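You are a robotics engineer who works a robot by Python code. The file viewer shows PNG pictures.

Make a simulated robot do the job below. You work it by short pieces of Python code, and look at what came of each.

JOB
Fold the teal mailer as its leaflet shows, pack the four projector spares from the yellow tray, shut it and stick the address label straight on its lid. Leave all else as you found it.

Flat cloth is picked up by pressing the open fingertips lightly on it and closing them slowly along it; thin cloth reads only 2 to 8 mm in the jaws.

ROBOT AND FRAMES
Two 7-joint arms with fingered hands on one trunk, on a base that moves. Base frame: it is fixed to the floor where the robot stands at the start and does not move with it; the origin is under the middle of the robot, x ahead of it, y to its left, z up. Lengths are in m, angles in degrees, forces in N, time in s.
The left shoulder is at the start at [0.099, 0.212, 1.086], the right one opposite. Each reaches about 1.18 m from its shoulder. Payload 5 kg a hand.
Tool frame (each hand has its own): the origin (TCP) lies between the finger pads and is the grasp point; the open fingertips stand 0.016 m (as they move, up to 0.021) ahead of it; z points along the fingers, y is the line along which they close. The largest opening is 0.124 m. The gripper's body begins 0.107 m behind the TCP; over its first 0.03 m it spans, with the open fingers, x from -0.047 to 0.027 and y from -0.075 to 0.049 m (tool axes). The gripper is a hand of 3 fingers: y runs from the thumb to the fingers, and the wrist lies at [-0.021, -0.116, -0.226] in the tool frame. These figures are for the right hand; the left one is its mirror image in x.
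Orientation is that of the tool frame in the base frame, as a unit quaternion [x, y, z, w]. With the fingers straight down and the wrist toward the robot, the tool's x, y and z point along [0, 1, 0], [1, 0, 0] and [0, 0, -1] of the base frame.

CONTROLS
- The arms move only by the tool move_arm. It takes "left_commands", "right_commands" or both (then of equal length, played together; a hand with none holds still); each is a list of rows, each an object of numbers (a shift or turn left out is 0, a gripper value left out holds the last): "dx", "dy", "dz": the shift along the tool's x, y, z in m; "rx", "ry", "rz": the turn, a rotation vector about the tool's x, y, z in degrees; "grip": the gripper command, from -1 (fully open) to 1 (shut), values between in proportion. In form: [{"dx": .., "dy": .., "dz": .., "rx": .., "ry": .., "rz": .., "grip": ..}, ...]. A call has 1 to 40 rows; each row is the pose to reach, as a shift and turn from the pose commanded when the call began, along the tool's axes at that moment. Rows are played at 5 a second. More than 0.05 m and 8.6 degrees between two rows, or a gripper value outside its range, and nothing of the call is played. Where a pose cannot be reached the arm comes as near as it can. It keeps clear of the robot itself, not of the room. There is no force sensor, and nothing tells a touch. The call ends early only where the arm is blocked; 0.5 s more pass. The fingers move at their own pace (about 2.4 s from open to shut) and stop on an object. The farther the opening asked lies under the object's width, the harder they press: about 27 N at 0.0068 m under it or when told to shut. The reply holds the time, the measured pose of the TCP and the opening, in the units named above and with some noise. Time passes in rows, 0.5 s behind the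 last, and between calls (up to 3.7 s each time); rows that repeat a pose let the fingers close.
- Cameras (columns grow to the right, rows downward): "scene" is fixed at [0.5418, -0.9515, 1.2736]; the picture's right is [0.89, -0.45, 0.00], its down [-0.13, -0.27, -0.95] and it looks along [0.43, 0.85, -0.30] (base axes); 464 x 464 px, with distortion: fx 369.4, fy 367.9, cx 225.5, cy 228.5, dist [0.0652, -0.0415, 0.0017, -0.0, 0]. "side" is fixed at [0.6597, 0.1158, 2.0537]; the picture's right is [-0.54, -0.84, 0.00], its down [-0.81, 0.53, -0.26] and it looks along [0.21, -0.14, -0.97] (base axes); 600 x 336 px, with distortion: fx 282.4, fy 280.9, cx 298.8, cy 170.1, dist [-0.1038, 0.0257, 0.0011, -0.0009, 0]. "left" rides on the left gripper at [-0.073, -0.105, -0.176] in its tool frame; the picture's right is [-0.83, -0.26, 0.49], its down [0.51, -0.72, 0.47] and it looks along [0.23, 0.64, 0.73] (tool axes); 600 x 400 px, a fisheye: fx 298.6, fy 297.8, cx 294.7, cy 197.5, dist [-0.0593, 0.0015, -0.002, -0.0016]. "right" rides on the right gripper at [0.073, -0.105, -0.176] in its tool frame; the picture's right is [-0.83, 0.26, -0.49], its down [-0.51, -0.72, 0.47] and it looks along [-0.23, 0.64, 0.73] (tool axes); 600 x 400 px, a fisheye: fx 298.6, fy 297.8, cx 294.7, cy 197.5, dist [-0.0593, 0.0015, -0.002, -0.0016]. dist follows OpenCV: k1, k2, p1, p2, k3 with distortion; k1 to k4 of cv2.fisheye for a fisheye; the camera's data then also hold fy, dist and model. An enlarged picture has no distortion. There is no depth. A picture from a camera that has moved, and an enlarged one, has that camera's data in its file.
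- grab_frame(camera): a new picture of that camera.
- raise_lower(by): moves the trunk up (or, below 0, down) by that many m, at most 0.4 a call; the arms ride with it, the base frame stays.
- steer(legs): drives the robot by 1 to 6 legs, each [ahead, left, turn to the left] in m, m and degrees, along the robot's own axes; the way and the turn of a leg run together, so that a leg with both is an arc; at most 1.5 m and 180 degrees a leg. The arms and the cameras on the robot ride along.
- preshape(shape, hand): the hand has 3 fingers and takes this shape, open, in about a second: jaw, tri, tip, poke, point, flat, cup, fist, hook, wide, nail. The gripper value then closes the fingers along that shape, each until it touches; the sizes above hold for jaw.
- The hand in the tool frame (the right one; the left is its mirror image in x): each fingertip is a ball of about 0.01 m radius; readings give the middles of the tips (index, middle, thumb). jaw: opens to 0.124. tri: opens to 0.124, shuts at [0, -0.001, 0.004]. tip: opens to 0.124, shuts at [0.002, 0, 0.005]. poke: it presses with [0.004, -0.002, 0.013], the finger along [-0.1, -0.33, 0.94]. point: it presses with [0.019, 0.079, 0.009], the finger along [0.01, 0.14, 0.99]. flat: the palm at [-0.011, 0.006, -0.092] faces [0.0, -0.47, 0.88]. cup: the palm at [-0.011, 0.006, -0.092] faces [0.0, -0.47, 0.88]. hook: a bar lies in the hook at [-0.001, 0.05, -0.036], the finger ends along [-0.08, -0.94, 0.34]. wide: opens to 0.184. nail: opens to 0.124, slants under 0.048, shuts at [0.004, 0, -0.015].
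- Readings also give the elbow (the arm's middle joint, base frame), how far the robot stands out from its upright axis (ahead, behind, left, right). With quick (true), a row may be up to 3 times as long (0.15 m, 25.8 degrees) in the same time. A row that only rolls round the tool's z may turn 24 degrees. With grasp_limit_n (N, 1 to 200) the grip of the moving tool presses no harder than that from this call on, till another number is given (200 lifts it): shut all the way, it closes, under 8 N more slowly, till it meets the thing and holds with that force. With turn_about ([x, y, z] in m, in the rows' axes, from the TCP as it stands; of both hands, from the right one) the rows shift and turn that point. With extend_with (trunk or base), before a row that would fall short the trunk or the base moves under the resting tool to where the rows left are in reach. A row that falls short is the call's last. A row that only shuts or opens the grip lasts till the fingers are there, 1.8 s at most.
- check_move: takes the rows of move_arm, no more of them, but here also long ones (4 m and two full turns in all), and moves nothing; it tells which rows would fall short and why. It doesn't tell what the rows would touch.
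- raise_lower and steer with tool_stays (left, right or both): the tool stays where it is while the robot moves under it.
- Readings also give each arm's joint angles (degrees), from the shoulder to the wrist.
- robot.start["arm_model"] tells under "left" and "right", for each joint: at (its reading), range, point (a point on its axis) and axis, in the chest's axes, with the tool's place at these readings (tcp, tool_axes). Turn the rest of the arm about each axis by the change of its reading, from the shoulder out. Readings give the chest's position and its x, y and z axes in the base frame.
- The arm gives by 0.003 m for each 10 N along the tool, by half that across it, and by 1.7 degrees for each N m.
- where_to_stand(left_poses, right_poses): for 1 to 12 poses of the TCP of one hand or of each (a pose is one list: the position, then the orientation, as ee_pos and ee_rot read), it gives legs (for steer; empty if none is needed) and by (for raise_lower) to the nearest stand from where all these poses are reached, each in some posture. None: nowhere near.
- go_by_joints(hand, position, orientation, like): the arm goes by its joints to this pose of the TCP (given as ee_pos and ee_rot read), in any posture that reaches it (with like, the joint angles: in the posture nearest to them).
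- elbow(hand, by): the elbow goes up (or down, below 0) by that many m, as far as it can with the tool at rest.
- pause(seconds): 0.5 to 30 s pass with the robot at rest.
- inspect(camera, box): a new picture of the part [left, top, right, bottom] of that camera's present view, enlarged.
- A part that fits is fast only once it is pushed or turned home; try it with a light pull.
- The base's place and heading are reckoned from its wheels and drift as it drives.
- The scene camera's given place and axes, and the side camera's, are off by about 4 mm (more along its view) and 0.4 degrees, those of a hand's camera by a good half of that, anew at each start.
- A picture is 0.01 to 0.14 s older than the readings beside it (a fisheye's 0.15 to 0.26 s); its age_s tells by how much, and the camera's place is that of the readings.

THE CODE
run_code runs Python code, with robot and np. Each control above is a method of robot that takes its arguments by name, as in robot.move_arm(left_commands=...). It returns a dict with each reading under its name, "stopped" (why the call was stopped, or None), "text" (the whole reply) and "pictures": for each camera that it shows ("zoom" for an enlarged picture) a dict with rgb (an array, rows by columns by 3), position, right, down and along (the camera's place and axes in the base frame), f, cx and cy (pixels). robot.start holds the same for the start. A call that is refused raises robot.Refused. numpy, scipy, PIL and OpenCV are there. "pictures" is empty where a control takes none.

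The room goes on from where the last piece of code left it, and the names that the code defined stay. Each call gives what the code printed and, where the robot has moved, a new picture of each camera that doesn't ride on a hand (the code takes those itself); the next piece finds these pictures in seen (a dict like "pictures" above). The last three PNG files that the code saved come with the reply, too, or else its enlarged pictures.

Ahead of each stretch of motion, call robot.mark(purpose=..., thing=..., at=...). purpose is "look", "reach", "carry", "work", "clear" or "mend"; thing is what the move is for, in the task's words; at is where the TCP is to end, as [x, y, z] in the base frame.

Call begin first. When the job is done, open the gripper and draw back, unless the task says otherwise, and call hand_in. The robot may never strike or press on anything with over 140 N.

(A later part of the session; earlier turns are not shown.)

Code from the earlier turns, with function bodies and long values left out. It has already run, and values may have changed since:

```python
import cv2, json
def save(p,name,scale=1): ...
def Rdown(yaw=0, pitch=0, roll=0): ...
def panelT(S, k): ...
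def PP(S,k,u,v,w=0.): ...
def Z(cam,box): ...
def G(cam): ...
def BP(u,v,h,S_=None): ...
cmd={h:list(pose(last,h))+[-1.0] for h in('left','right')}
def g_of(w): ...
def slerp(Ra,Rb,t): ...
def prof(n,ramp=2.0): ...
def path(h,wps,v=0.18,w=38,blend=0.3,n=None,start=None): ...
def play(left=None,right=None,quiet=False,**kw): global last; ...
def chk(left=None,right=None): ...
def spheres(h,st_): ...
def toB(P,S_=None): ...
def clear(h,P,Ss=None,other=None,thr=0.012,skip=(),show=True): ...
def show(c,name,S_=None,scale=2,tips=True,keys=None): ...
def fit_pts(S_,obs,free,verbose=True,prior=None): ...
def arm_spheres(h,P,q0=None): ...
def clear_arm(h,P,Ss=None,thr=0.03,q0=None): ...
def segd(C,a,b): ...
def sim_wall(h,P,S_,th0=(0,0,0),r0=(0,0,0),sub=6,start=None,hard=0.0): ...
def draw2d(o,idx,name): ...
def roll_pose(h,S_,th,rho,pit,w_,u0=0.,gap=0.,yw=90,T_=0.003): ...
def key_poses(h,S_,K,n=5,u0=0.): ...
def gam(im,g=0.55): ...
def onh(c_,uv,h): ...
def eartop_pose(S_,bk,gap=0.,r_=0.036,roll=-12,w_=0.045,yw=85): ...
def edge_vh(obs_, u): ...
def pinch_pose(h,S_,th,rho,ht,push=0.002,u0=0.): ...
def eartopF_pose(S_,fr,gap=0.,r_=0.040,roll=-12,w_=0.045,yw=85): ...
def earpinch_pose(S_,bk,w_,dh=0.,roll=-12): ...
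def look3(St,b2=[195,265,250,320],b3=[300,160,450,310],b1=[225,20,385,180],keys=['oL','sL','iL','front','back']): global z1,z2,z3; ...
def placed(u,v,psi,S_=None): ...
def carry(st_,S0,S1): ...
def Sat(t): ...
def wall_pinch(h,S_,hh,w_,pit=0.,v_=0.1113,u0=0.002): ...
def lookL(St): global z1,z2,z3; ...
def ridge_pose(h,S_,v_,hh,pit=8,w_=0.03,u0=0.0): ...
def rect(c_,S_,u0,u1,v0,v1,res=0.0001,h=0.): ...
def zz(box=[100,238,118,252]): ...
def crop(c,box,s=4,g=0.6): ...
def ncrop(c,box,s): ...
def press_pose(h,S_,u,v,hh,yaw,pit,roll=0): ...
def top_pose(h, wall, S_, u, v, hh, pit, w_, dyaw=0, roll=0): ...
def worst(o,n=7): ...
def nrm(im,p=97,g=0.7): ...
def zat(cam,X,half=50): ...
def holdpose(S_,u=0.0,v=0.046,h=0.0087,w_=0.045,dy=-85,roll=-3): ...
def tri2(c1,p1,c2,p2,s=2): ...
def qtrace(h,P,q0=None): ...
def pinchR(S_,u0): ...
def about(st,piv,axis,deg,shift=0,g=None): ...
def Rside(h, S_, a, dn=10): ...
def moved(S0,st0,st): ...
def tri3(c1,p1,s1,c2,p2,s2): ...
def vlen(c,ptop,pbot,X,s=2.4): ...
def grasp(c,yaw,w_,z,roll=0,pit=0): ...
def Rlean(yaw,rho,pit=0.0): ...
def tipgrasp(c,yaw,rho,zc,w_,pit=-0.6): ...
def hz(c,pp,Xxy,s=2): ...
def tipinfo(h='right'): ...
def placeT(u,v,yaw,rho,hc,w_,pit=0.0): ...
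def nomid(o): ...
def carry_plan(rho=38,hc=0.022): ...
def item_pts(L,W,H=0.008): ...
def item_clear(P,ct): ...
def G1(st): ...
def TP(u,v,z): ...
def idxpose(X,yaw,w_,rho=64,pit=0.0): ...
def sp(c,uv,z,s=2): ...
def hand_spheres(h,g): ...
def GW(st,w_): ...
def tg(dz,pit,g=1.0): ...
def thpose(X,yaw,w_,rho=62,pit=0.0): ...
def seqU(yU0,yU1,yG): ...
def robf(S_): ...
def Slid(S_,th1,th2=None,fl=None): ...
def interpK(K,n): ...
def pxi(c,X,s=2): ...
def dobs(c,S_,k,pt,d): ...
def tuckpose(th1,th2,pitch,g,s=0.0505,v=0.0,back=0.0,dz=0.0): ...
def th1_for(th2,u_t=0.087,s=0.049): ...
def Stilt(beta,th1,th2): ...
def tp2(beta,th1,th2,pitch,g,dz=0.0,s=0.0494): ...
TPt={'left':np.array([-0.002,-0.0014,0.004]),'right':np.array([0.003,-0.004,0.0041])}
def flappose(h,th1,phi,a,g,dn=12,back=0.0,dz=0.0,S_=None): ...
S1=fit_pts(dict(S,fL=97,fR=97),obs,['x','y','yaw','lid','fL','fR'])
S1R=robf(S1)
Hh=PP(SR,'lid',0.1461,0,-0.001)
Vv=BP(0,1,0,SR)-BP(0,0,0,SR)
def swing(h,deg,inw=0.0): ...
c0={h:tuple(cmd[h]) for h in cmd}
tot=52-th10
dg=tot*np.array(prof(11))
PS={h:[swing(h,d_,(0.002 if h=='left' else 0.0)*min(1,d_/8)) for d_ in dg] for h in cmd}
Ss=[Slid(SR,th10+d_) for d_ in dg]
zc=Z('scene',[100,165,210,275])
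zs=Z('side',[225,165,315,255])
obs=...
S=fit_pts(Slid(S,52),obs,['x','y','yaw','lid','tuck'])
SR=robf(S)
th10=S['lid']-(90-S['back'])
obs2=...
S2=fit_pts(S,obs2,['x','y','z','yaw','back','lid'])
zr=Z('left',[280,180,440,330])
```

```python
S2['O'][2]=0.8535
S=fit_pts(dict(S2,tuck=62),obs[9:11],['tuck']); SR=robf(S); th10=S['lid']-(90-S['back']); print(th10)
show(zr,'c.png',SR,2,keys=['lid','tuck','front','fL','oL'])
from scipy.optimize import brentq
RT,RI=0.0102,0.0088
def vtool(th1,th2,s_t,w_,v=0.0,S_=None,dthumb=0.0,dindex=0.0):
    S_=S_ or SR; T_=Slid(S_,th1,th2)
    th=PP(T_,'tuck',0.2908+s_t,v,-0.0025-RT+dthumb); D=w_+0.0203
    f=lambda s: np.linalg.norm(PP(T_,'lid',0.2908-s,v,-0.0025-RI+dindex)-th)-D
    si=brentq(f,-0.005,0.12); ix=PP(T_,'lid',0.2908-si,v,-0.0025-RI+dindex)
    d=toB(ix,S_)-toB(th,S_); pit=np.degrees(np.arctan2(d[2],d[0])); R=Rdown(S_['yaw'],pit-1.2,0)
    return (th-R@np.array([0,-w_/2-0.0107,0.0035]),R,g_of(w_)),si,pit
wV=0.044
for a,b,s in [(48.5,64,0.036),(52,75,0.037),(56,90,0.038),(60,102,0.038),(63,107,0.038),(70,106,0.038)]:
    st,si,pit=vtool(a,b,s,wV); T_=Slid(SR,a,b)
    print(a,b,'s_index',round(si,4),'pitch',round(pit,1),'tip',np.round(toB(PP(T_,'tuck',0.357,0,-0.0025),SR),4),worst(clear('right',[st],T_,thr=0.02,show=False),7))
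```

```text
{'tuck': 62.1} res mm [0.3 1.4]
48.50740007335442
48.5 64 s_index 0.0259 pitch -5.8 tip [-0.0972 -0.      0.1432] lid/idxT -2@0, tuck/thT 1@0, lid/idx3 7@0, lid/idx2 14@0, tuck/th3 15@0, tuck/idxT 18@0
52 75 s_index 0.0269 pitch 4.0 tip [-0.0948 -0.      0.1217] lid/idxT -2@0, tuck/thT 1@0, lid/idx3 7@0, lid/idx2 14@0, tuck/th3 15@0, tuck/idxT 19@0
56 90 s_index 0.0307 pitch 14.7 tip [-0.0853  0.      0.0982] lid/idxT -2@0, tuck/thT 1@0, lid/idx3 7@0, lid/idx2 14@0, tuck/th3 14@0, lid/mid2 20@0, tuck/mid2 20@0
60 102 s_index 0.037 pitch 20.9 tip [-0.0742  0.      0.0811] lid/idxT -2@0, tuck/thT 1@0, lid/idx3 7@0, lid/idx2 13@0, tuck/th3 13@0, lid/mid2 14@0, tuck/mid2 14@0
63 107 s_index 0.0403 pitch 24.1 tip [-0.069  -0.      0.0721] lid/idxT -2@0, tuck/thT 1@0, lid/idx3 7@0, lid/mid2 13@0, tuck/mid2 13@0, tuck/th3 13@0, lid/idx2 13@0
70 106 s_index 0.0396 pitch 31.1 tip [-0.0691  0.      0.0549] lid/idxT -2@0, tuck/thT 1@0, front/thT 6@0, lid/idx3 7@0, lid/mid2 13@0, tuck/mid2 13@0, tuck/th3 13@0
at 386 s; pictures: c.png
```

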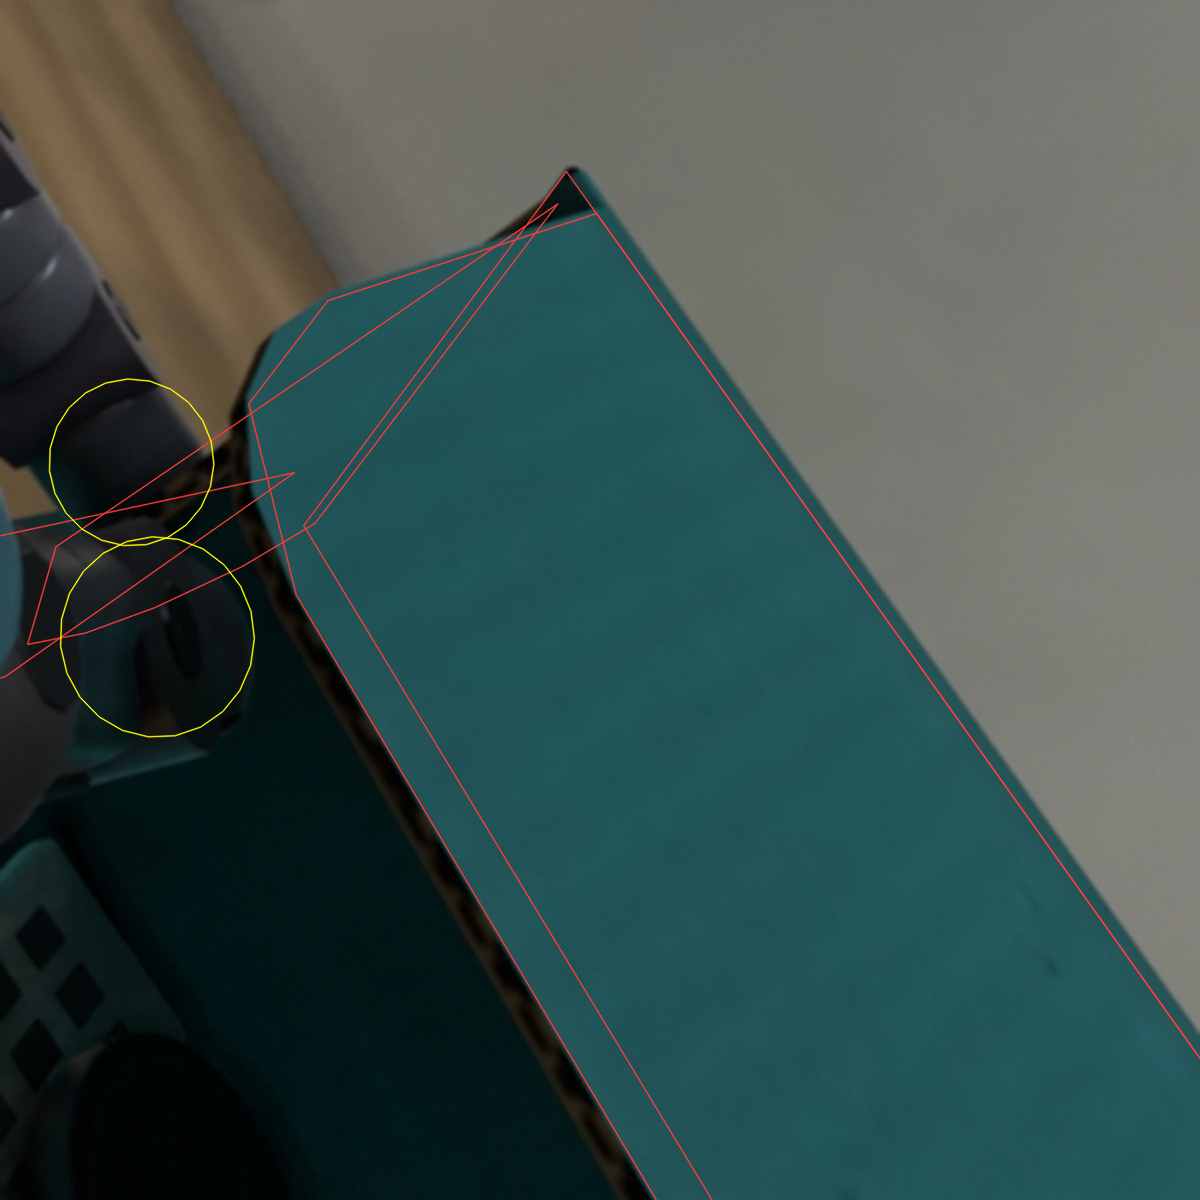

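```python
Uu=BP(1,0,0,SR)-BP(0,0,0,SR); Vv=BP(0,1,0,SR)-BP(0,0,0,SR); Zz=np.array([0,0,1.])
S['fL']=S['fR']=90; SR=robf(S)
p0,R0,_=cmd['right']; gO=g_of(0.026)
relR=(p0,R0,gO)
V0=vtool(th10,62,0.036,wV)[0]; Vh=(V0[0]-V0[1][:,2]*0.03,V0[1],V0[2])
wR=[(p0-Uu*0.045-Vv*0.012,R0,gO),(p0-Uu*0.075-Vv*0.075+Zz*0.035,slerp(R0,V0[1],0.15),g_of(wV)),(BP(-0.075,-0.085,0.215,SR),slerp(R0,V0[1],0.7),g_of(wV)),Vh,(V0[0]-V0[1][:,2]*0.002,V0[1],V0[2])]
PR=path('right',wR,v=0.16,w=42,blend=0.35,start=relR)
print(len(PR),worst(clear('right',[relR]+PR[:-1],SR,other=[GW(cmd['left'],0.003)],thr=0.03,show=False),14))
Q,E=qtrace('right',PR); print(np.round(Q[::3]),E.max(), np.round(np.abs(np.diff(Q,axis=0)).max(0)))
clear_arm('right',PR,SR)
def stoppose(gap=0.0,w_=0.09,lean=12,hc=0.045,v=0.0):
    y=-Vv; z=-Zz*np.cos(np.radians(lean))-Uu*np.sin(np.radians(lean)); R=np.c_[np.cross(y,z),y,z]
    X=BP(0.0738+0.002+0.0098+gap,v,hc,SR); return (X-R@np.array([0,0,0.004]),R,g_of(w_))
stp=stoppose()
p0,R0,_=cmd['left']; relL=(p0,R0,gO)
wL=[(p0-Uu*0.045+Vv*0.012,R0,gO),(p0-Uu*0.06+Vv*0.085+Zz*0.025,slerp(R0,stp[1],0.12),g_of(0.04)),(BP(0.04,0.21,0.15,SR),slerp(R0,stp[1],0.65),g_of(0.09)),(stoppose(0.03,hc=0.11,v=0.04)[0],stp[1],stp[2]),stoppose(0.012,hc=0.05),stoppose(0.001)]
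PL=path('left',wL,v=0.2,w=42,blend=0.35,start=relL)
print(len(PL),worst(clear('left',[relL]+PL,SR,other=[V0],thr=0.03,show=False),16))
Q,E=qtrace('left',PL); print(np.round(Q[::3]),E.max(), np.round(np.abs(np.diff(Q,axis=0)).max(0)))
clear_arm('left',PL,SR)
```

```text
17 fR/idxT 3@0, lid/idxT 6@16, oR/mid2 6@0, sR/mid2 8@0, front/mid2 9@0, tuck/thT 10@16, eFR/mid2 10@0, oR/idxT 10@0, sR/idxT 10@0, fR/idx3 10@0, iR/mid2 12@0, iR/idxT 12@0, front/th3 13@1, front/th2 14@0
[[ 19.  43. -25. 129. -32. -52. 151.]
 [ 11.  64. -17. 135. -20. -48. 151.]
 [ 30.  76. -26. 138.  10. -48. 124.]
 [ 56.  69. -35. 135.  41. -64.  86.]
 [ 75.  54. -46. 128.  52. -85.  64.]
 [ 83.  43. -55. 120.  52. -95.  53.]] 1.242814986790074e-05 [ 9. 10.  4.  4. 12.  8. 14.]
right arm: 
24 back/idx2 1@24, fL/idxT 1@0, back/idxT 2@24, back/thT 2@24, back/idx3 3@24, lid/idx2 3@24, back/th3 5@24, back/th2 6@24, lid/th2 6@24, oL/mid2 9@0, fL/idx3 9@0, lid/th3 10@24, sL/mid2 10@0, front/mid2 11@0, lid/idx3 11@24, eFL/mid2 12@0
[[  28.    8.  -49.  120.  -65.  -83.  144.]
 [  26.   29.  -48.  135.  -53.  -73.  136.]
 [  35.   47.  -48.  136.  -33.  -55.  130.]
 [  54.   60.  -55.  129.  -12.  -31.  117.]
 [  98.   63.  -95.  117.   17.   -9.   94.]
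 [ 131.   45. -133.  102.   15.   14.  101.]
 [ 132.   25. -137.   82.   -0.   33.  111.]
 [ 125.   10. -135.   65.  -10.   46.  113.]] 1.6359735113322476e-05 [19.  9. 19.  8. 11.  8.  9.]
left arm:
at 386 s; pictures: none, as the robot has not moved
```

```python
def stoppose(gap=0.0,w_=0.09,lean=13,hc=0.045,v=0.0,tilt=0):
    t=np.radians(tilt); y=-Vv*np.cos(t)+Zz*np.sin(t); z0=-Zz*np.cos(t)-Vv*np.sin(t); z=z0*np.cos(np.radians(lean))-Uu*np.sin(np.radians(lean)); R=np.c_[np.cross(y,z),y,z]
    X=BP(0.0738+0.002+0.0098+gap,v,hc,SR); return (X-R@np.array([0,0,0.004]),R,g_of(w_))
def leftpath(Ra,Rb,tilt=0,w_=0.09):
    stp=stoppose(tilt=tilt,w_=w_)
    wL=[(p0-Uu*0.045+Vv*0.012,R0,gO),(p0-Uu*0.06+Vv*0.085+Zz*0.02,slerp(R0,Ra,0.25),g_of(0.04)),(BP(-0.02,0.21,0.13,SR),Ra,g_of(0.07)),(BP(0.09,0.17,0.125,SR),Rb,stp[2]),(stoppose(0.03,hc=0.105,v=0.03)[0],stp[1],stp[2]),stoppose(0.012,hc=0.05,tilt=tilt,w_=w_),stoppose(0.001,tilt=tilt,w_=w_)]
    return path('left',wL,v=0.2,w=42,blend=0.4,start=relL)
for Ra,Rb,tl,w_ in [(Rdown(40,40,0),Rdown(-30,5,0),0,0.09),(Rdown(30,45,0),Rdown(-35,20,0),15,0.07),(Rdown(50,25,0),Rdown(-20,0,0),0,0.09)]:
    PL=leftpath(Ra,Rb,tl,w_)
    print(len(PL),worst(clear('left',PL[1:-2],SR,other=[V0],thr=0.04,show=False),8))
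    Q,E=qtrace('left',PL); print(np.round(Q[::4]),np.round(Q[-1]),E.max(), np.round(np.abs(np.diff(Q,axis=0)).max(0)))
    AL=arm_spheres('left',PL,None); ARs=arm_spheres('right',PR,None)[-1]; Ch,rh,_=spheres('right',V0)
    print('arm-arm',min(((np.linalg.norm(a[0][:,None]-np.r_[ARs[0],Ch][None],axis=-1)-a[1][:,None]-np.r_[ARs[1],rh][None]).min()) for a in AL))
```

```text
29 back/idxT 21@25, lid/idxT 21@25, back/thT 22@25, lid/thT 22@25, back/idx3 23@25, lid/idx3 23@25, front/thT 24@0, lid/idx2 26@25
[[  28.    8.  -49.  120.  -65.  -83.  144.]
 [  29.   14.  -48.  133.  -60.  -95.  110.]
 [  39.   13.  -47.  128.  -56. -104.   75.]
 [  47.   17.  -42.  126.  -33.  -99.   48.]
 [  54.   22.  -32.  121.    9.  -88.   29.]
 [  64.   21.  -29.  102.   44.  -84.    1.]
 [  76.   11.  -32.   76.   65.  -91.  -29.]
 [  76.    5.  -36.   65.   67.  -90.  -40.]] [ 76.   5. -36.  65.  67. -90. -40.] 6.117556386930645e-06 [ 3.  4.  3.  9. 11.  3. 10.]
arm-arm 0.11372272850758182
28 back/thT 21@24, oL/thT 22@21, lid/thT 23@24, lid/idxT 24@24, back/idxT 24@24, front/thT 24@0, sL/thT 24@21, back/th3 24@24
[[ 28.   8. -49. 120. -65. -83. 144.]
 [ 29.  17. -49. 133. -61. -92. 112.]
 [ 39.  19. -50. 130. -55. -98.  79.]
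 [ 48.  28. -48. 129. -29. -88.  57.]
 [ 59.  40. -44. 122.  16. -64.  40.]
 [ 73.  38. -50. 101.  66. -52.  -2.]
 [ 82.  19. -49.  69.  96. -73. -43.]] [ 79.  16. -51.  68.  95. -71. -47.] 7.338274398675503e-06 [ 4.  5.  2. 10. 13.  7. 13.]
arm-arm 0.1692611794868133
30 other/drum 21@11, back/idxT 21@26, lid/idxT 21@26, back/thT 21@26, lid/thT 21@26, back/idx3 23@26, lid/idx3 23@26, front/thT 24@0
[[  28.    8.  -49.  120.  -65.  -83.  144.]
 [  30.   12.  -46.  134.  -54.  -99.  108.]
 [  36.   -1.  -35.  127.  -56. -105.   66.]
 [  43.   -4.  -26.  121.  -42. -103.   33.]
 [  49.   -1.  -16.  117.   -8. -100.   12.]
 [  58.    0.  -10.  102.   20. -101.  -10.]
 [  68.   -2.  -11.   81.   40. -103.  -32.]
 [  72.   -6.  -16.   63.   48. -100.  -48.]] [  71.   -5.  -16.   65.   48. -101.  -47.] 4.992707650468489e-06 [ 3.  4.  3.  8.  9.  5. 11.]
arm-arm 0.08582724846755377
at 386 s; pictures: none, as the robot has not moved
```

```python
robot.mark(purpose='reach',thing='front tuck of the mailer lid',at=[float(x) for x in V0[0]])
play(right=[relR],grasp_limit_n=30); tipinfo('right')
play(right=PR); TR=tipinfo('right'); TL=tipinfo('left')
zc=Z('scene',[100,165,210,275]); show(zc,'b.png',S,2,keys=['lid','tuck','fR','front','oR','oL'])
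zs=Z('side',[225,165,315,255]); show(zs,'a.png',S,2,keys=['lid','tuck','front','oR','oL'])
save(gam(G('left')['rgb'],0.7),'c.png',2)
```

```text
t 388.5 rows 1
right pos [0.8118 0.0279 0.9476] err mm [-1.3 -1.   0.2] deg [ 0.2  0.1 -0.1] w 0.0261 q [21.5, 41.4, -26.0, 127.4, -31.6, -52.4, 149.8] 
   tips [[0.0026, 0.022, 0.0051], [-0.0127, -0.0036, -0.0571], [-0.0001, -0.0246, 0.0042]]
tips [0.8281 0.0121 0.949 ] [0.8023 0.051  0.9467] dist 0.0467
t 392.4 rows 17
right pos [0.7993 0.1287 1.0199] err mm [ 0.6  1.5 -0. ] deg [0. 0. 0.] w 0.0429 q [81.5, 42.9, -54.6, 120.1, 51.1, -95.0, 52.6] 
   tips [[0.0009, 0.0308, 0.0052], [-0.0127, -0.0036, -0.0571], [-0.0001, -0.0333, 0.0041]]
tips [0.8286 0.1341 1.0104] [0.7662 0.1235 1.0205] dist 0.0641
tips [0.7899 0.2321 0.9558] [0.7815 0.2124 0.9536] dist 0.0215
at 392 s; pictures: scene, side, b.png, a.png, c.png
```

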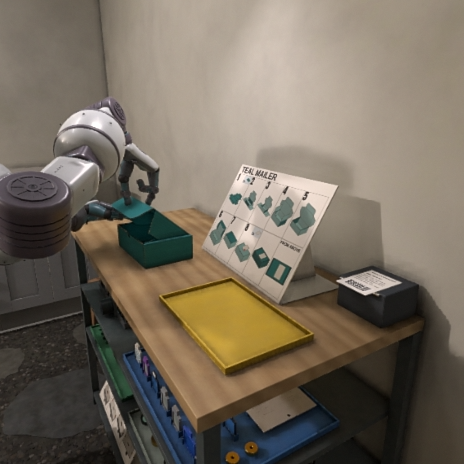

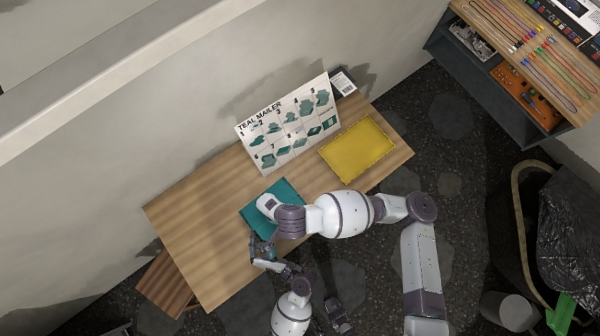

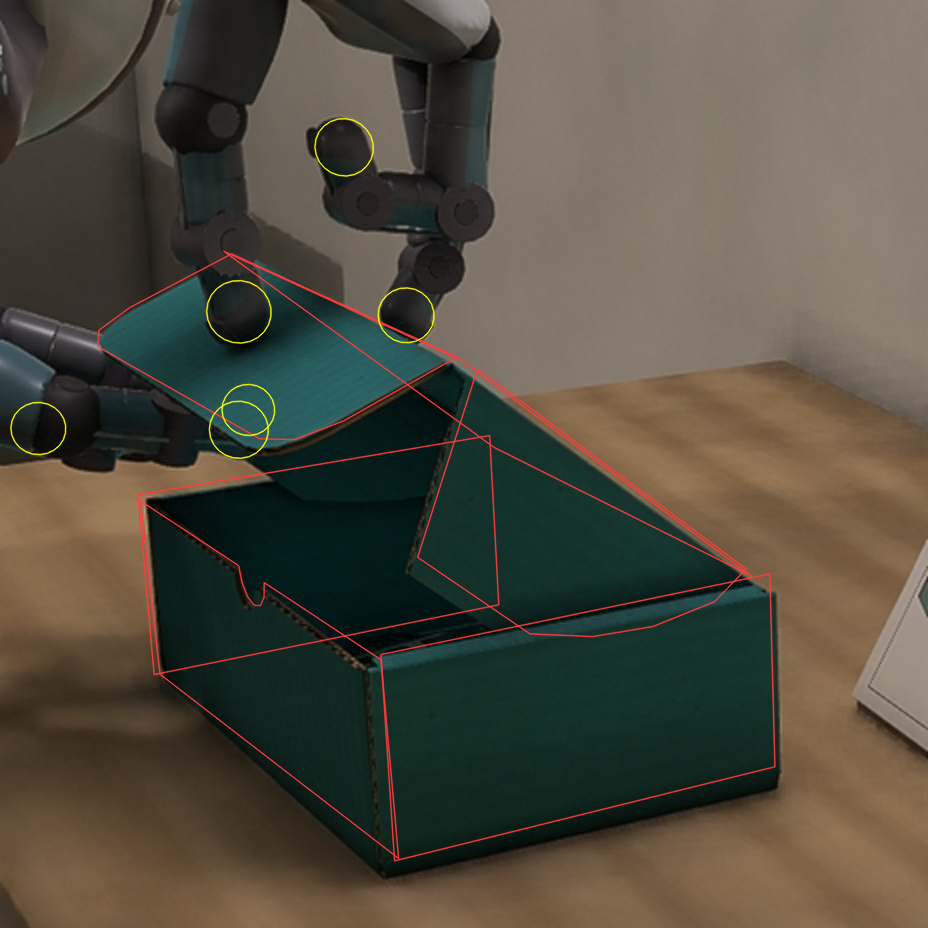

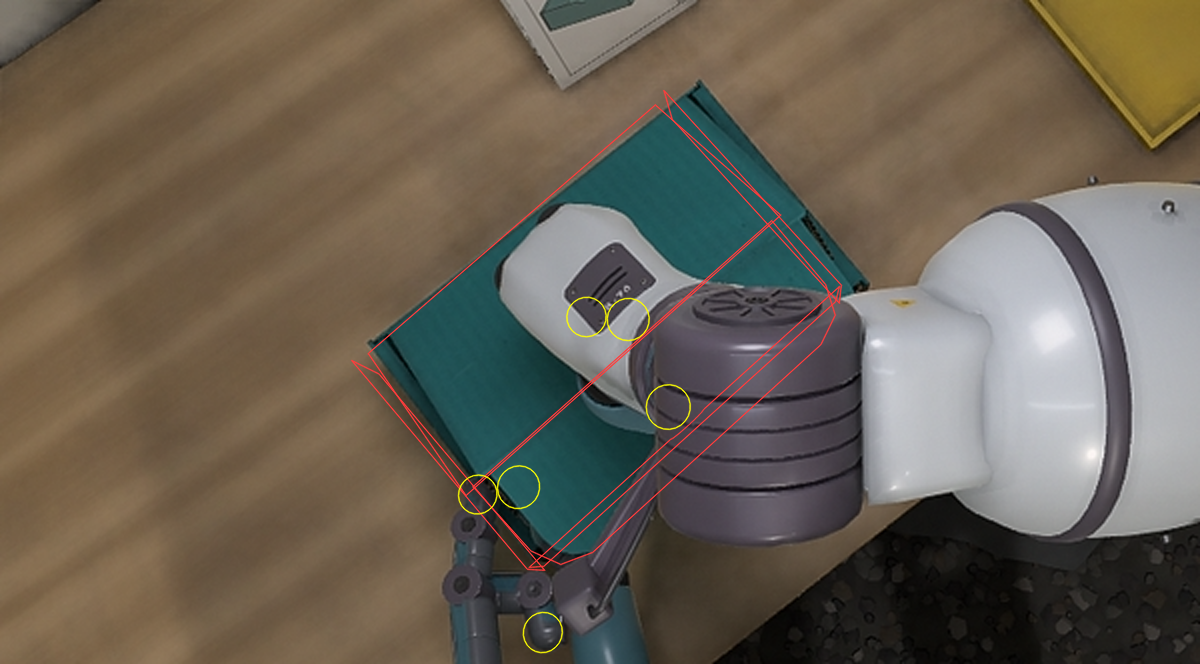

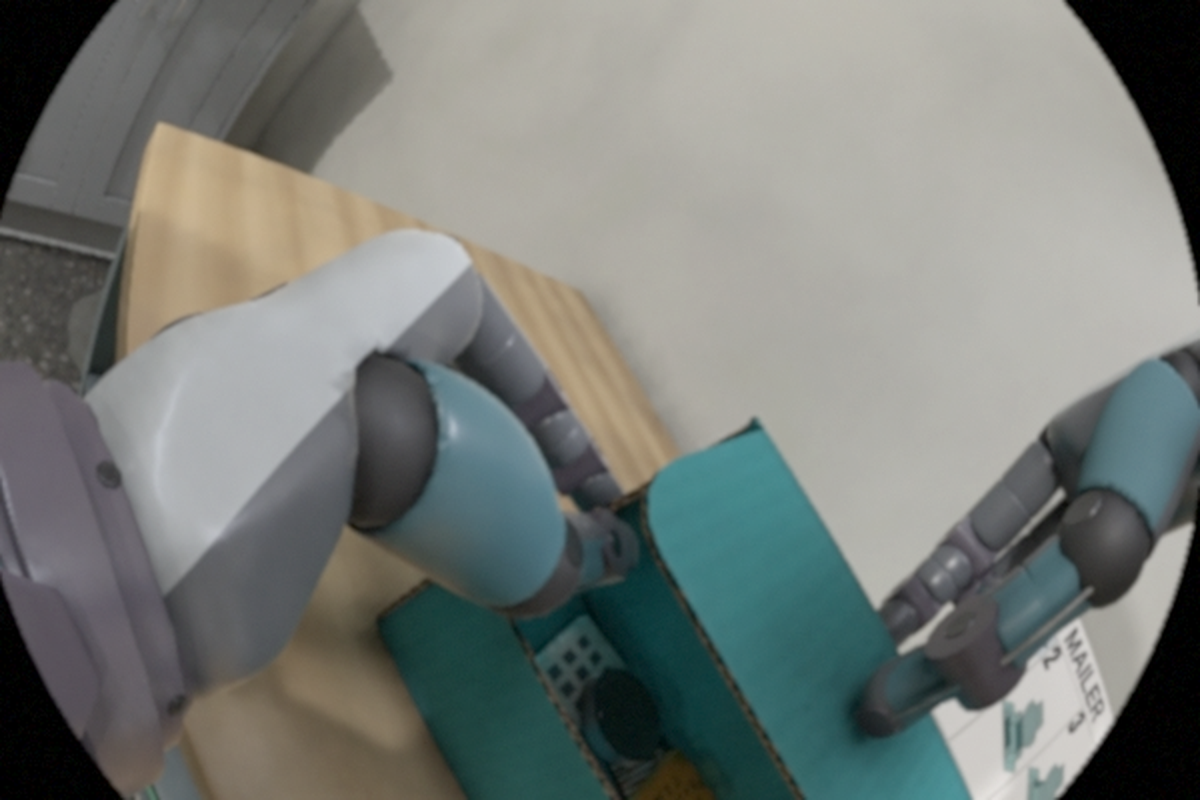

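```python
obs=[(zc,2,(384,877),'base',(-0.0758,-0.1166,-0.002)),(zc,2,(779,788),'base',(0.0758,-0.1166,-0.002)),(zc,2,(454,363),'lid',(0.2908,-0.1047,-0.002)),(zc,2,(224,251),'lid',(0.2908,0.1047,-0.002)),(zc,2,(776,593),'oR',(0.0748,-0.1888,-0.002)),(zc,2,(375,672),'oR',(-0.0748,-0.1888,-0.002)),(zc,2,(145,499),'oL',(-0.0748,0.1888,-0.002)),
 (zs,2,(806,211),'lid',(0.2908,-0.1047,-0.002)),(zs,2,(701,80),'oR',(0.0748,-0.1888,-0.002)),(zs,2,(367,343),'oL',(0.0748,0.1888,-0.002)),(zs,2,(869,285),'oR',(-0.0748,-0.1888,-0.002))]
S=fit_pts(S,obs,['x','y','yaw','lid']); SR=robf(S); th10=S['lid']-(90-S['back']); print(th10)
Uu=BP(1,0,0,SR)-BP(0,0,0,SR); Vv=BP(0,1,0,SR)-BP(0,0,0,SR)
for k,t_ in (('lid',TR[0]),('tuck',TR[2])):
    Rt,tt_=panelT(SR,k); print(k,np.round((t_-tt_)@Rt-np.array([0.2908,0,0]),4))
p0,R0,_=cmd['left']; relL=(p0,R0,gO)
PL=leftpath(Rdown(40,40,0),Rdown(-30,5,0))
print(len(PL),worst(clear('left',PL,SR,other=[cmd['right']],thr=0.04,show=False),14))
chk(left=[relL]+PL)
```

```text
{'x': 0.8337, 'y': 0.1189, 'yaw': 6.4, 'lid': 47.9} res mm [2.  1.  0.9 4.9 1.5 2.1 0.1 0.4 2.2 2.2 1.6]
48.55469674406193
lid [-0.0292  0.0149 -0.0133]
tuck [ 0.0311  0.0114 -0.0127]
29 back/idx2 1@28, back/idxT 2@28, back/thT 2@28, back/idx3 3@28, lid/idx2 3@28, back/th3 5@28, back/th2 6@28, lid/th2 6@28, fL/thT 8@0, lid/th3 10@28, lid/idx3 12@28, front/thT 15@0, lid/idx1 16@28, back/idx1 16@28
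every row is in reach
left fingertips at the last pose, as now bent (base frame): [[0.92, 0.12, 0.9], [0.951, 0.135, 0.971], [0.921, 0.14, 0.902]]
at 392 s; pictures: scene, side
```

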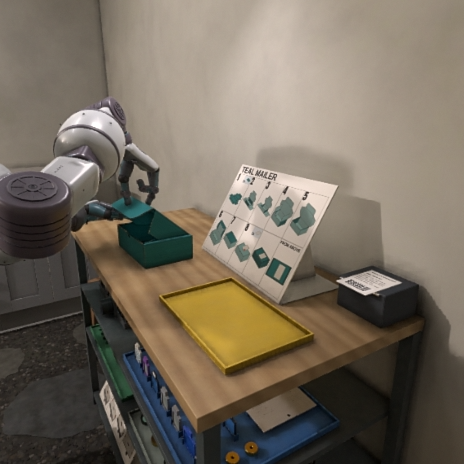

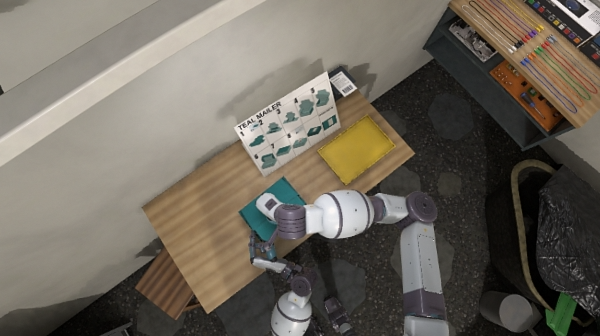

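```python
def leftpath(Ra,Rb,tilt=0,w_=0.09,gap=0.003):
    stp=stoppose(tilt=tilt,w_=w_)
    wL=[(p0-Uu*0.045+Vv*0.012,R0,gO),(p0-Uu*0.06+Vv*0.085+Zz*0.02,slerp(R0,Ra,0.25),g_of(0.04)),(BP(-0.02,0.22,0.13,SR),Ra,g_of(0.07)),(BP(0.09,0.18,0.125,SR),Rb,stp[2]),(stoppose(0.03,hc=0.105,v=0.04)[0],stp[1],stp[2]),stoppose(0.014,hc=0.05,tilt=tilt,w_=w_,v=0.01),stoppose(gap,tilt=tilt,w_=w_,v=0.01)]
    return path('left',wL,v=0.22,w=42,blend=0.4,start=relL)
PL=leftpath(Rdown(40,40,0),Rdown(-30,5,0))
robot.mark(purpose='reach',thing='back wall of the mailer (steady it)',at=[float(x) for x in PL[-1][0]])
play(left=[relL],grasp_limit_n=30); tipinfo('left')
play(left=PL); TR=tipinfo('right'); TL=tipinfo('left')
zc=Z('scene',[100,165,210,275]); show(zc,'b.png',S,2,keys=['lid','tuck','fR','front','oR','oL'])
zs=Z('side',[225,165,315,255]); show(zs,'a.png',S,2,keys=['lid','tuck','front','oR','oL'])
save(gam(G('right')['rgb'],0.7),'c.png',2)
```

```text
t 394.3 rows 1
left pos [0.7832 0.225  0.9529] err mm [1.8 1.4 2.6] deg [-0.2 -0.  -0.2] w 0.0245 q [30.0, 7.6, -48.2, 118.2, -63.9, -82.5, 144.1] 
   tips [[-0.0019, 0.0231, 0.0055], [0.0128, -0.0046, -0.0593], [0.0003, -0.024, 0.0038]]
tips [0.7945 0.246  0.9536] [0.7809 0.2008 0.9519] dist 0.0472
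t 400.8 rows 29
left pos [0.9238 0.139  0.9046] err mm [ 0.3 -0.9  2.2] deg [-0.1 -0.1 -0.2] w 0.0898 q [77.5, 5.9, -39.3, 64.0, 71.2, -88.8, -41.7] 
   tips [[0.0002, 0.0544, 0.0051], [0.0127, -0.0037, -0.0572], [-0.0002, -0.0563, 0.0035]]
tips [0.8288 0.1337 1.0105] [0.7664 0.1231 1.0204] dist 0.0641
tips [0.9288 0.0848 0.8997] [0.9167 0.1949 0.9011] dist 0.1107
at 401 s; pictures: scene, side, b.png, a.png, c.png
```

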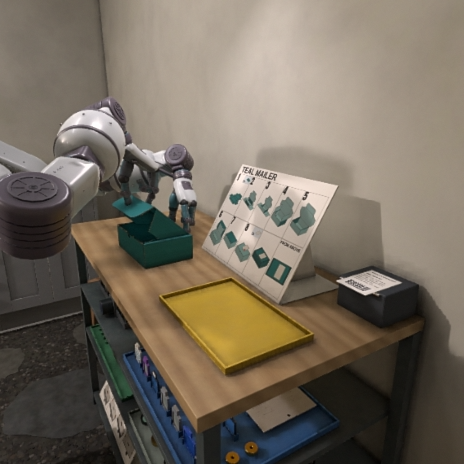

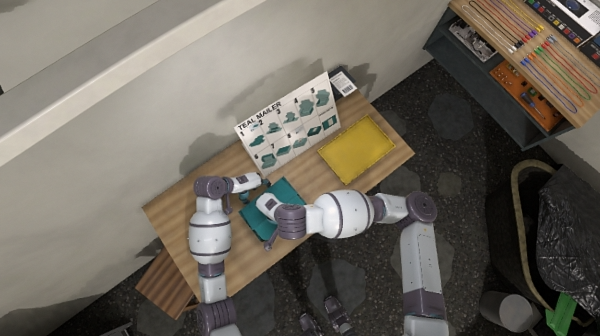

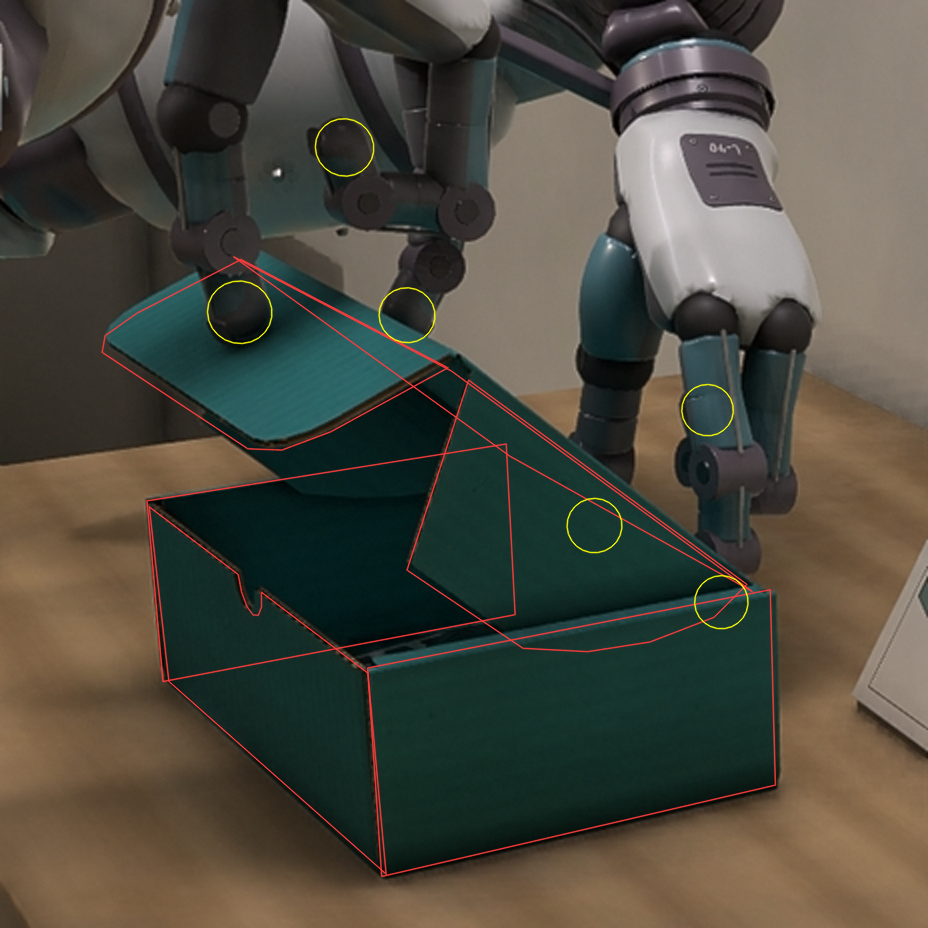

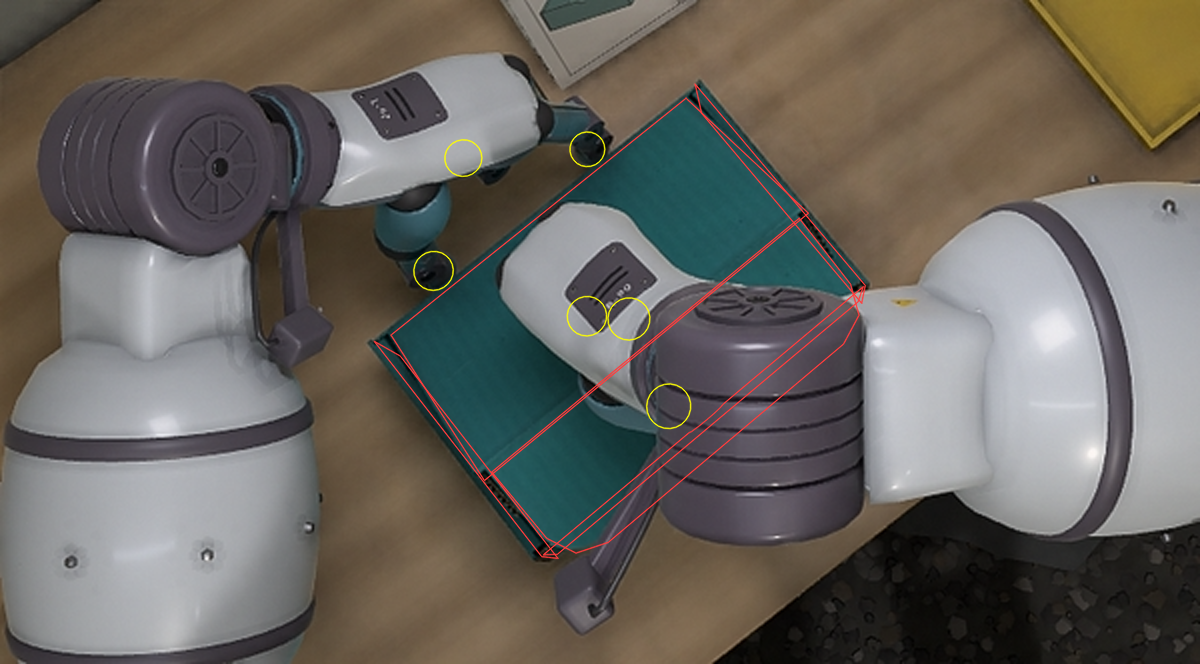

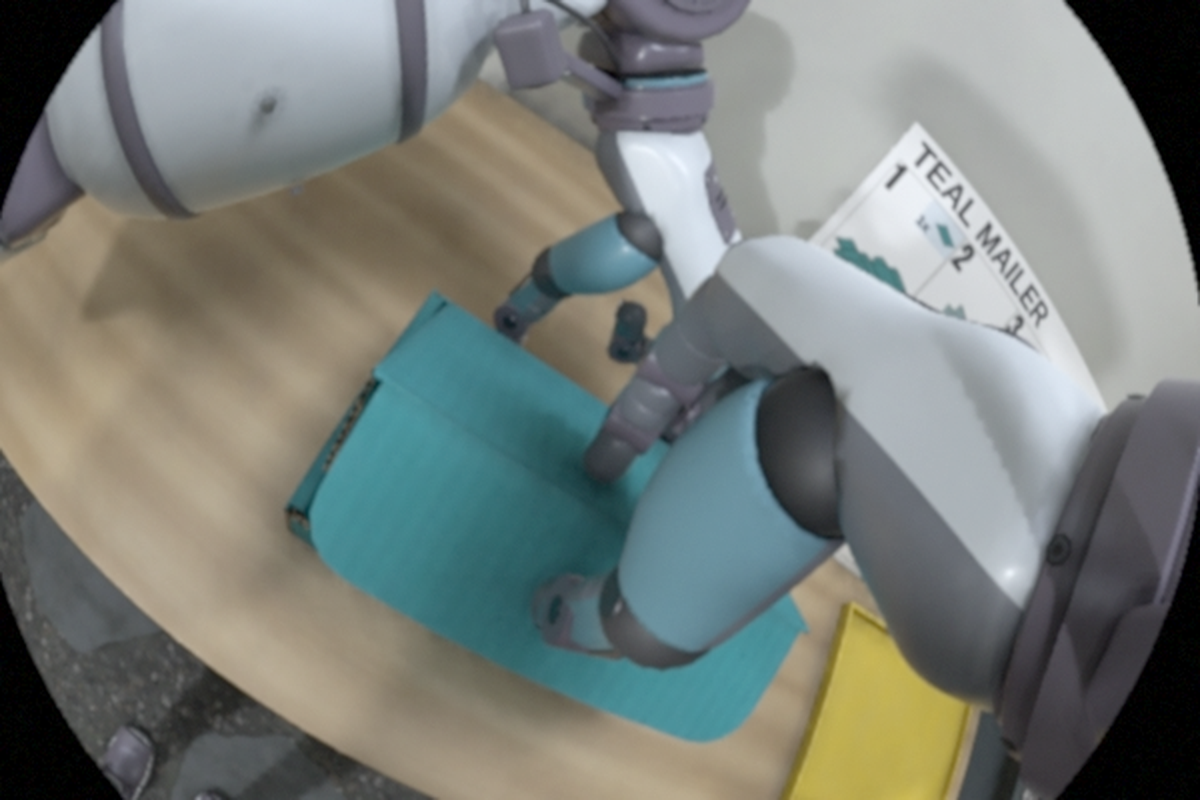

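```python
vV=0.011
def VT(a,b,s,dt,di=0.0): return vtool(a,b,s,wV,v=vV,dthumb=dt,dindex=di)[0]
print(VT(47,62,0.031,0)[0]-cmd['right'][0], vtool(47,62,0.031,wV,v=vV)[1:])
K=np.array([(47.3,62,0.031,0.0,0.0),(49,70,0.032,0.001,0.001),(52,82,0.0335,0.0025,0.001),(55,95,0.035,0.004,0.001),(58.5,107,0.036,0.005,0.001)])
c=np.r_[0,np.cumsum(np.abs(np.diff(K[:,1])))]; KK=[[np.interp(s*c[-1],c,K[:,j]) for j in range(5)] for s in prof(9)]
PRn=[VT(*k) for k in KK]
s1=stoppose(-0.001,hc=0.056,v=0.01)
PLn=[((cmd['left'][0]+s1[0])/2,s1[1],s1[2]),s1]
print(np.round([toB(s[0],SR) for s in PRn],4))
robot.mark(purpose='work',thing='front tuck of the mailer lid (tuck it behind the front wall)',at=[float(x) for x in VT(70,106,0.036,0.005)[0]])
play(left=PLn,right=[VT(*K[0])]+PRn); TR=tipinfo('right'); TL=tipinfo('left')
zc=Z('scene',[100,185,195,275]); show(zc,'b.png',Slid(S,58.5,107),2,keys=['lid','tuck','front','oR'])
zr=Z('right',[100,150,450,400]); save(gam(zr['rgb'],0.7),'c.png',2)
```

```text
[ 0.0026 -0.0001 -0.0001] (0.030784830390412184, np.float64(-12.970611692461611))
[[-0.0351  0.011   0.1632]
 [-0.0369  0.011   0.1578]
 [-0.0383  0.011   0.1523]
 [-0.0389  0.011   0.1467]
 [-0.0388  0.011   0.1413]
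 [-0.0379  0.011   0.1359]
 [-0.0367  0.011   0.13  ]
 [-0.0353  0.011   0.1257]
 [-0.0348  0.011   0.1243]]
t 403.2 rows 10
left pos [0.9202 0.1398 0.9155] err mm [0.6 0.4 2.1] deg [-0.1 -0.2 -0.2] w 0.0895 q [77.5, 6.2, -39.2, 65.5, 71.4, -89.5, -40.5] 
   tips [[0.0, 0.0556, 0.0057], [0.0127, -0.0037, -0.0572], [0.0, -0.0559, 0.0036]]
right pos [0.798  0.1273 0.9802] err mm [-1.9  0.3  2.4] deg [-0.1  0.4  0.1] w 0.0475 q [71.3, 48.3, -57.8, 130.0, 24.7, -81.9, 61.3] 
   tips [[0.0009, 0.0308, 0.0052], [-0.0126, -0.0053, -0.0569], [0.0004, -0.0371, 0.0043]]
tips [0.8289 0.1317 0.9816] [0.7628 0.1237 0.9682] dist 0.0679
tips [0.925  0.0844 0.91  ] [0.9133 0.1953 0.9119] dist 0.1115
at 404 s; pictures: scene, side, b.png, c.png
```

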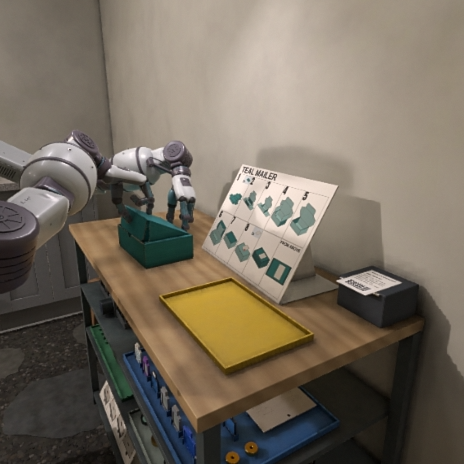

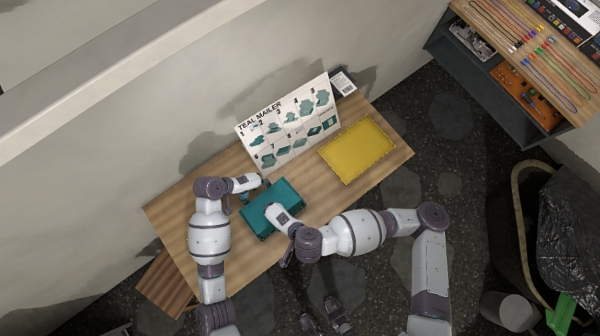

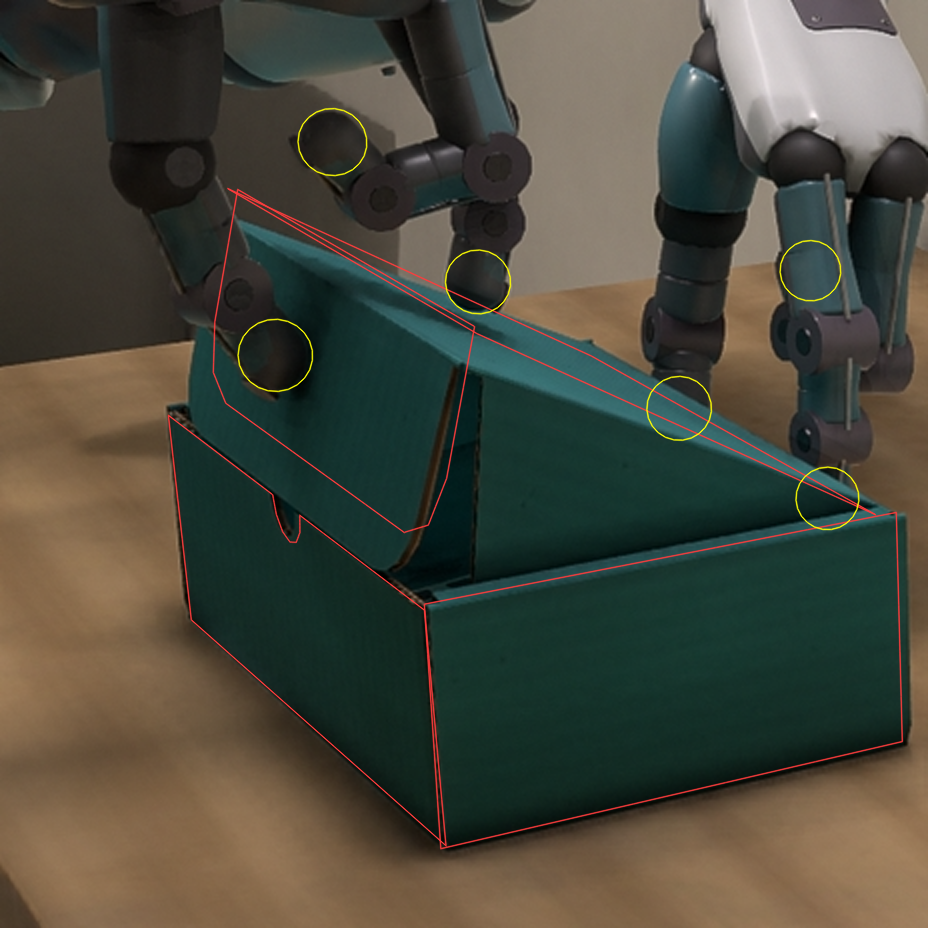

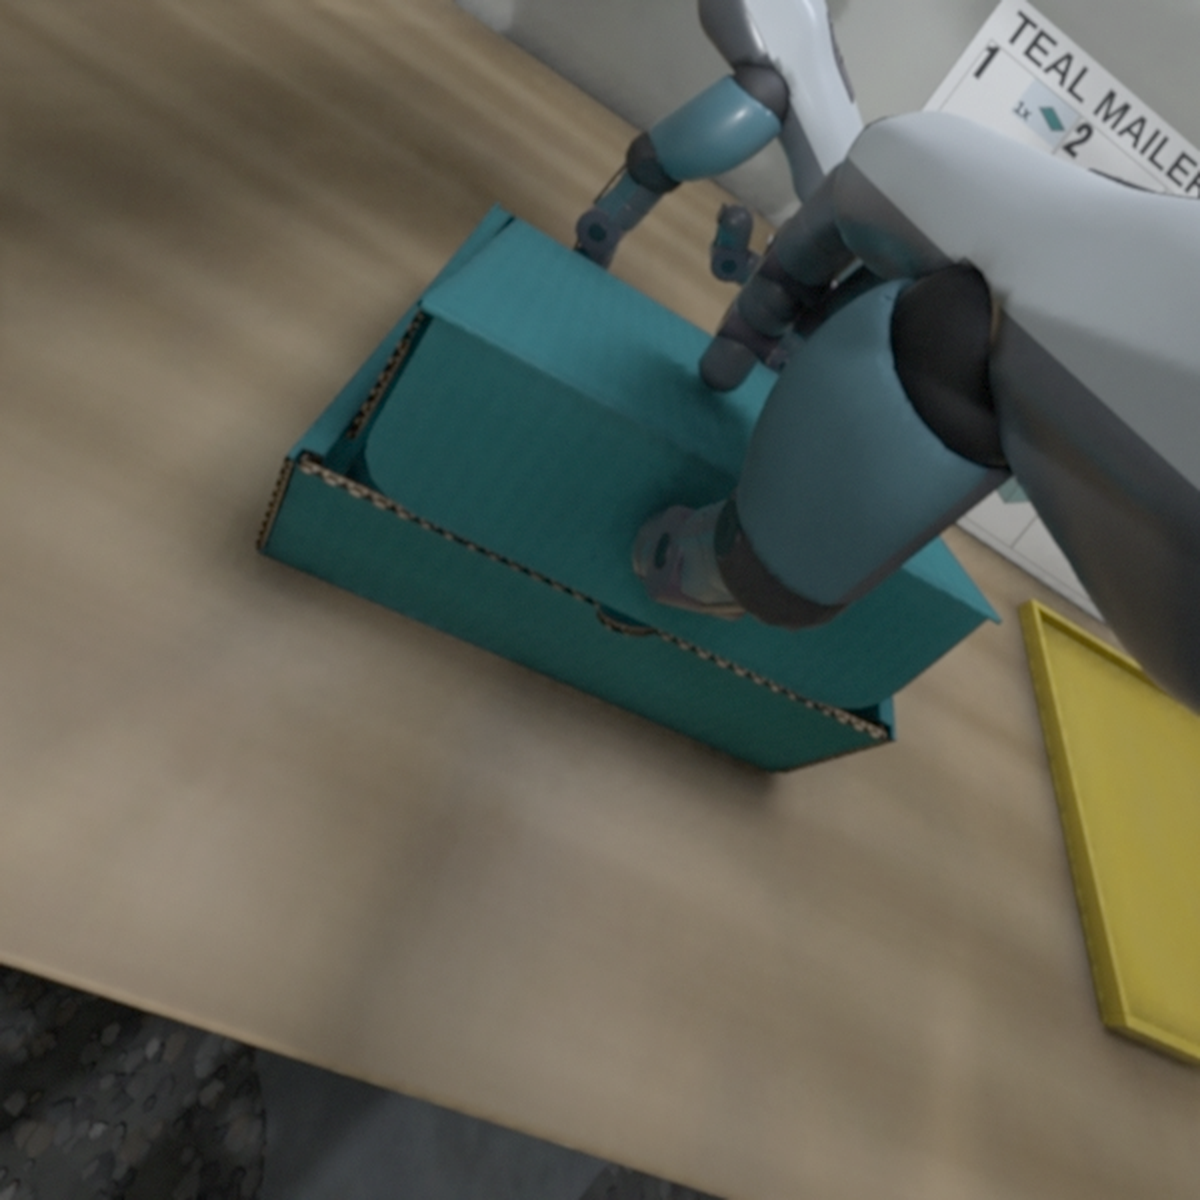

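```python
zc2=Z('scene',[112,215,162,255]); save(gam(zc2['rgb'],0.6),'a.png',2)
zr2=Z('right',[170,250,370,370]); save(gam(zr2['rgb'],0.6),'c.png',2)
obs=[(zc,2,(444,847),'base',(-0.0758,-0.1166,-0.002)),(zc,2,(909,744),'base',(0.0758,-0.1166,-0.002)),(zc,2,(461,363),'lid',(0.2908,-0.1047,-0.002)),(zc,2,(905,515),'oR',(0.0748,-0.1888,-0.002)),(zc,2,(430,608),'oR',(-0.0748,-0.1888,-0.002)),(zc,2,(166,406),'oL',(-0.0748,0.1888,-0.002))]
S=fit_pts(Slid(S,63,102),obs,['x','y','yaw','lid']); SR=robf(S); th10=S['lid']-(90-S['back']); print(th10)
S=fit_pts(S,[(zc,2,(416,540),'tuck',(0.335+0.008,-0.0975,-0.001))],['tuck']); SR=robf(S)
for k,t_ in (('lid',TR[0]),('tuck',TR[2])):
    Rt,tt_=panelT(SR,k); print(k,np.round((t_-tt_)@Rt-np.array([0.2908,0,0]),4))
print(toB(PP(S,'tuck',0.357,0,-0.001),S),toB(TR[2],SR),toB(TR[0],SR))
```

```text
{'x': 0.8348, 'y': 0.1199, 'yaw': 6.4, 'lid': 62.5} res mm [2.  0.7 1.  1.5 1.2 0.3]
63.194483194174204
{'tuck': 100.8} res mm [0.2]
lid [-0.0481  0.0117 -0.0158]
tuck [ 0.0257  0.011  -0.0113]
[-0.0744 -0.      0.0729] [-0.0732  0.011   0.1147] [-0.0066  0.0117  0.1281]
at 404 s; pictures: a.png, c.png
```

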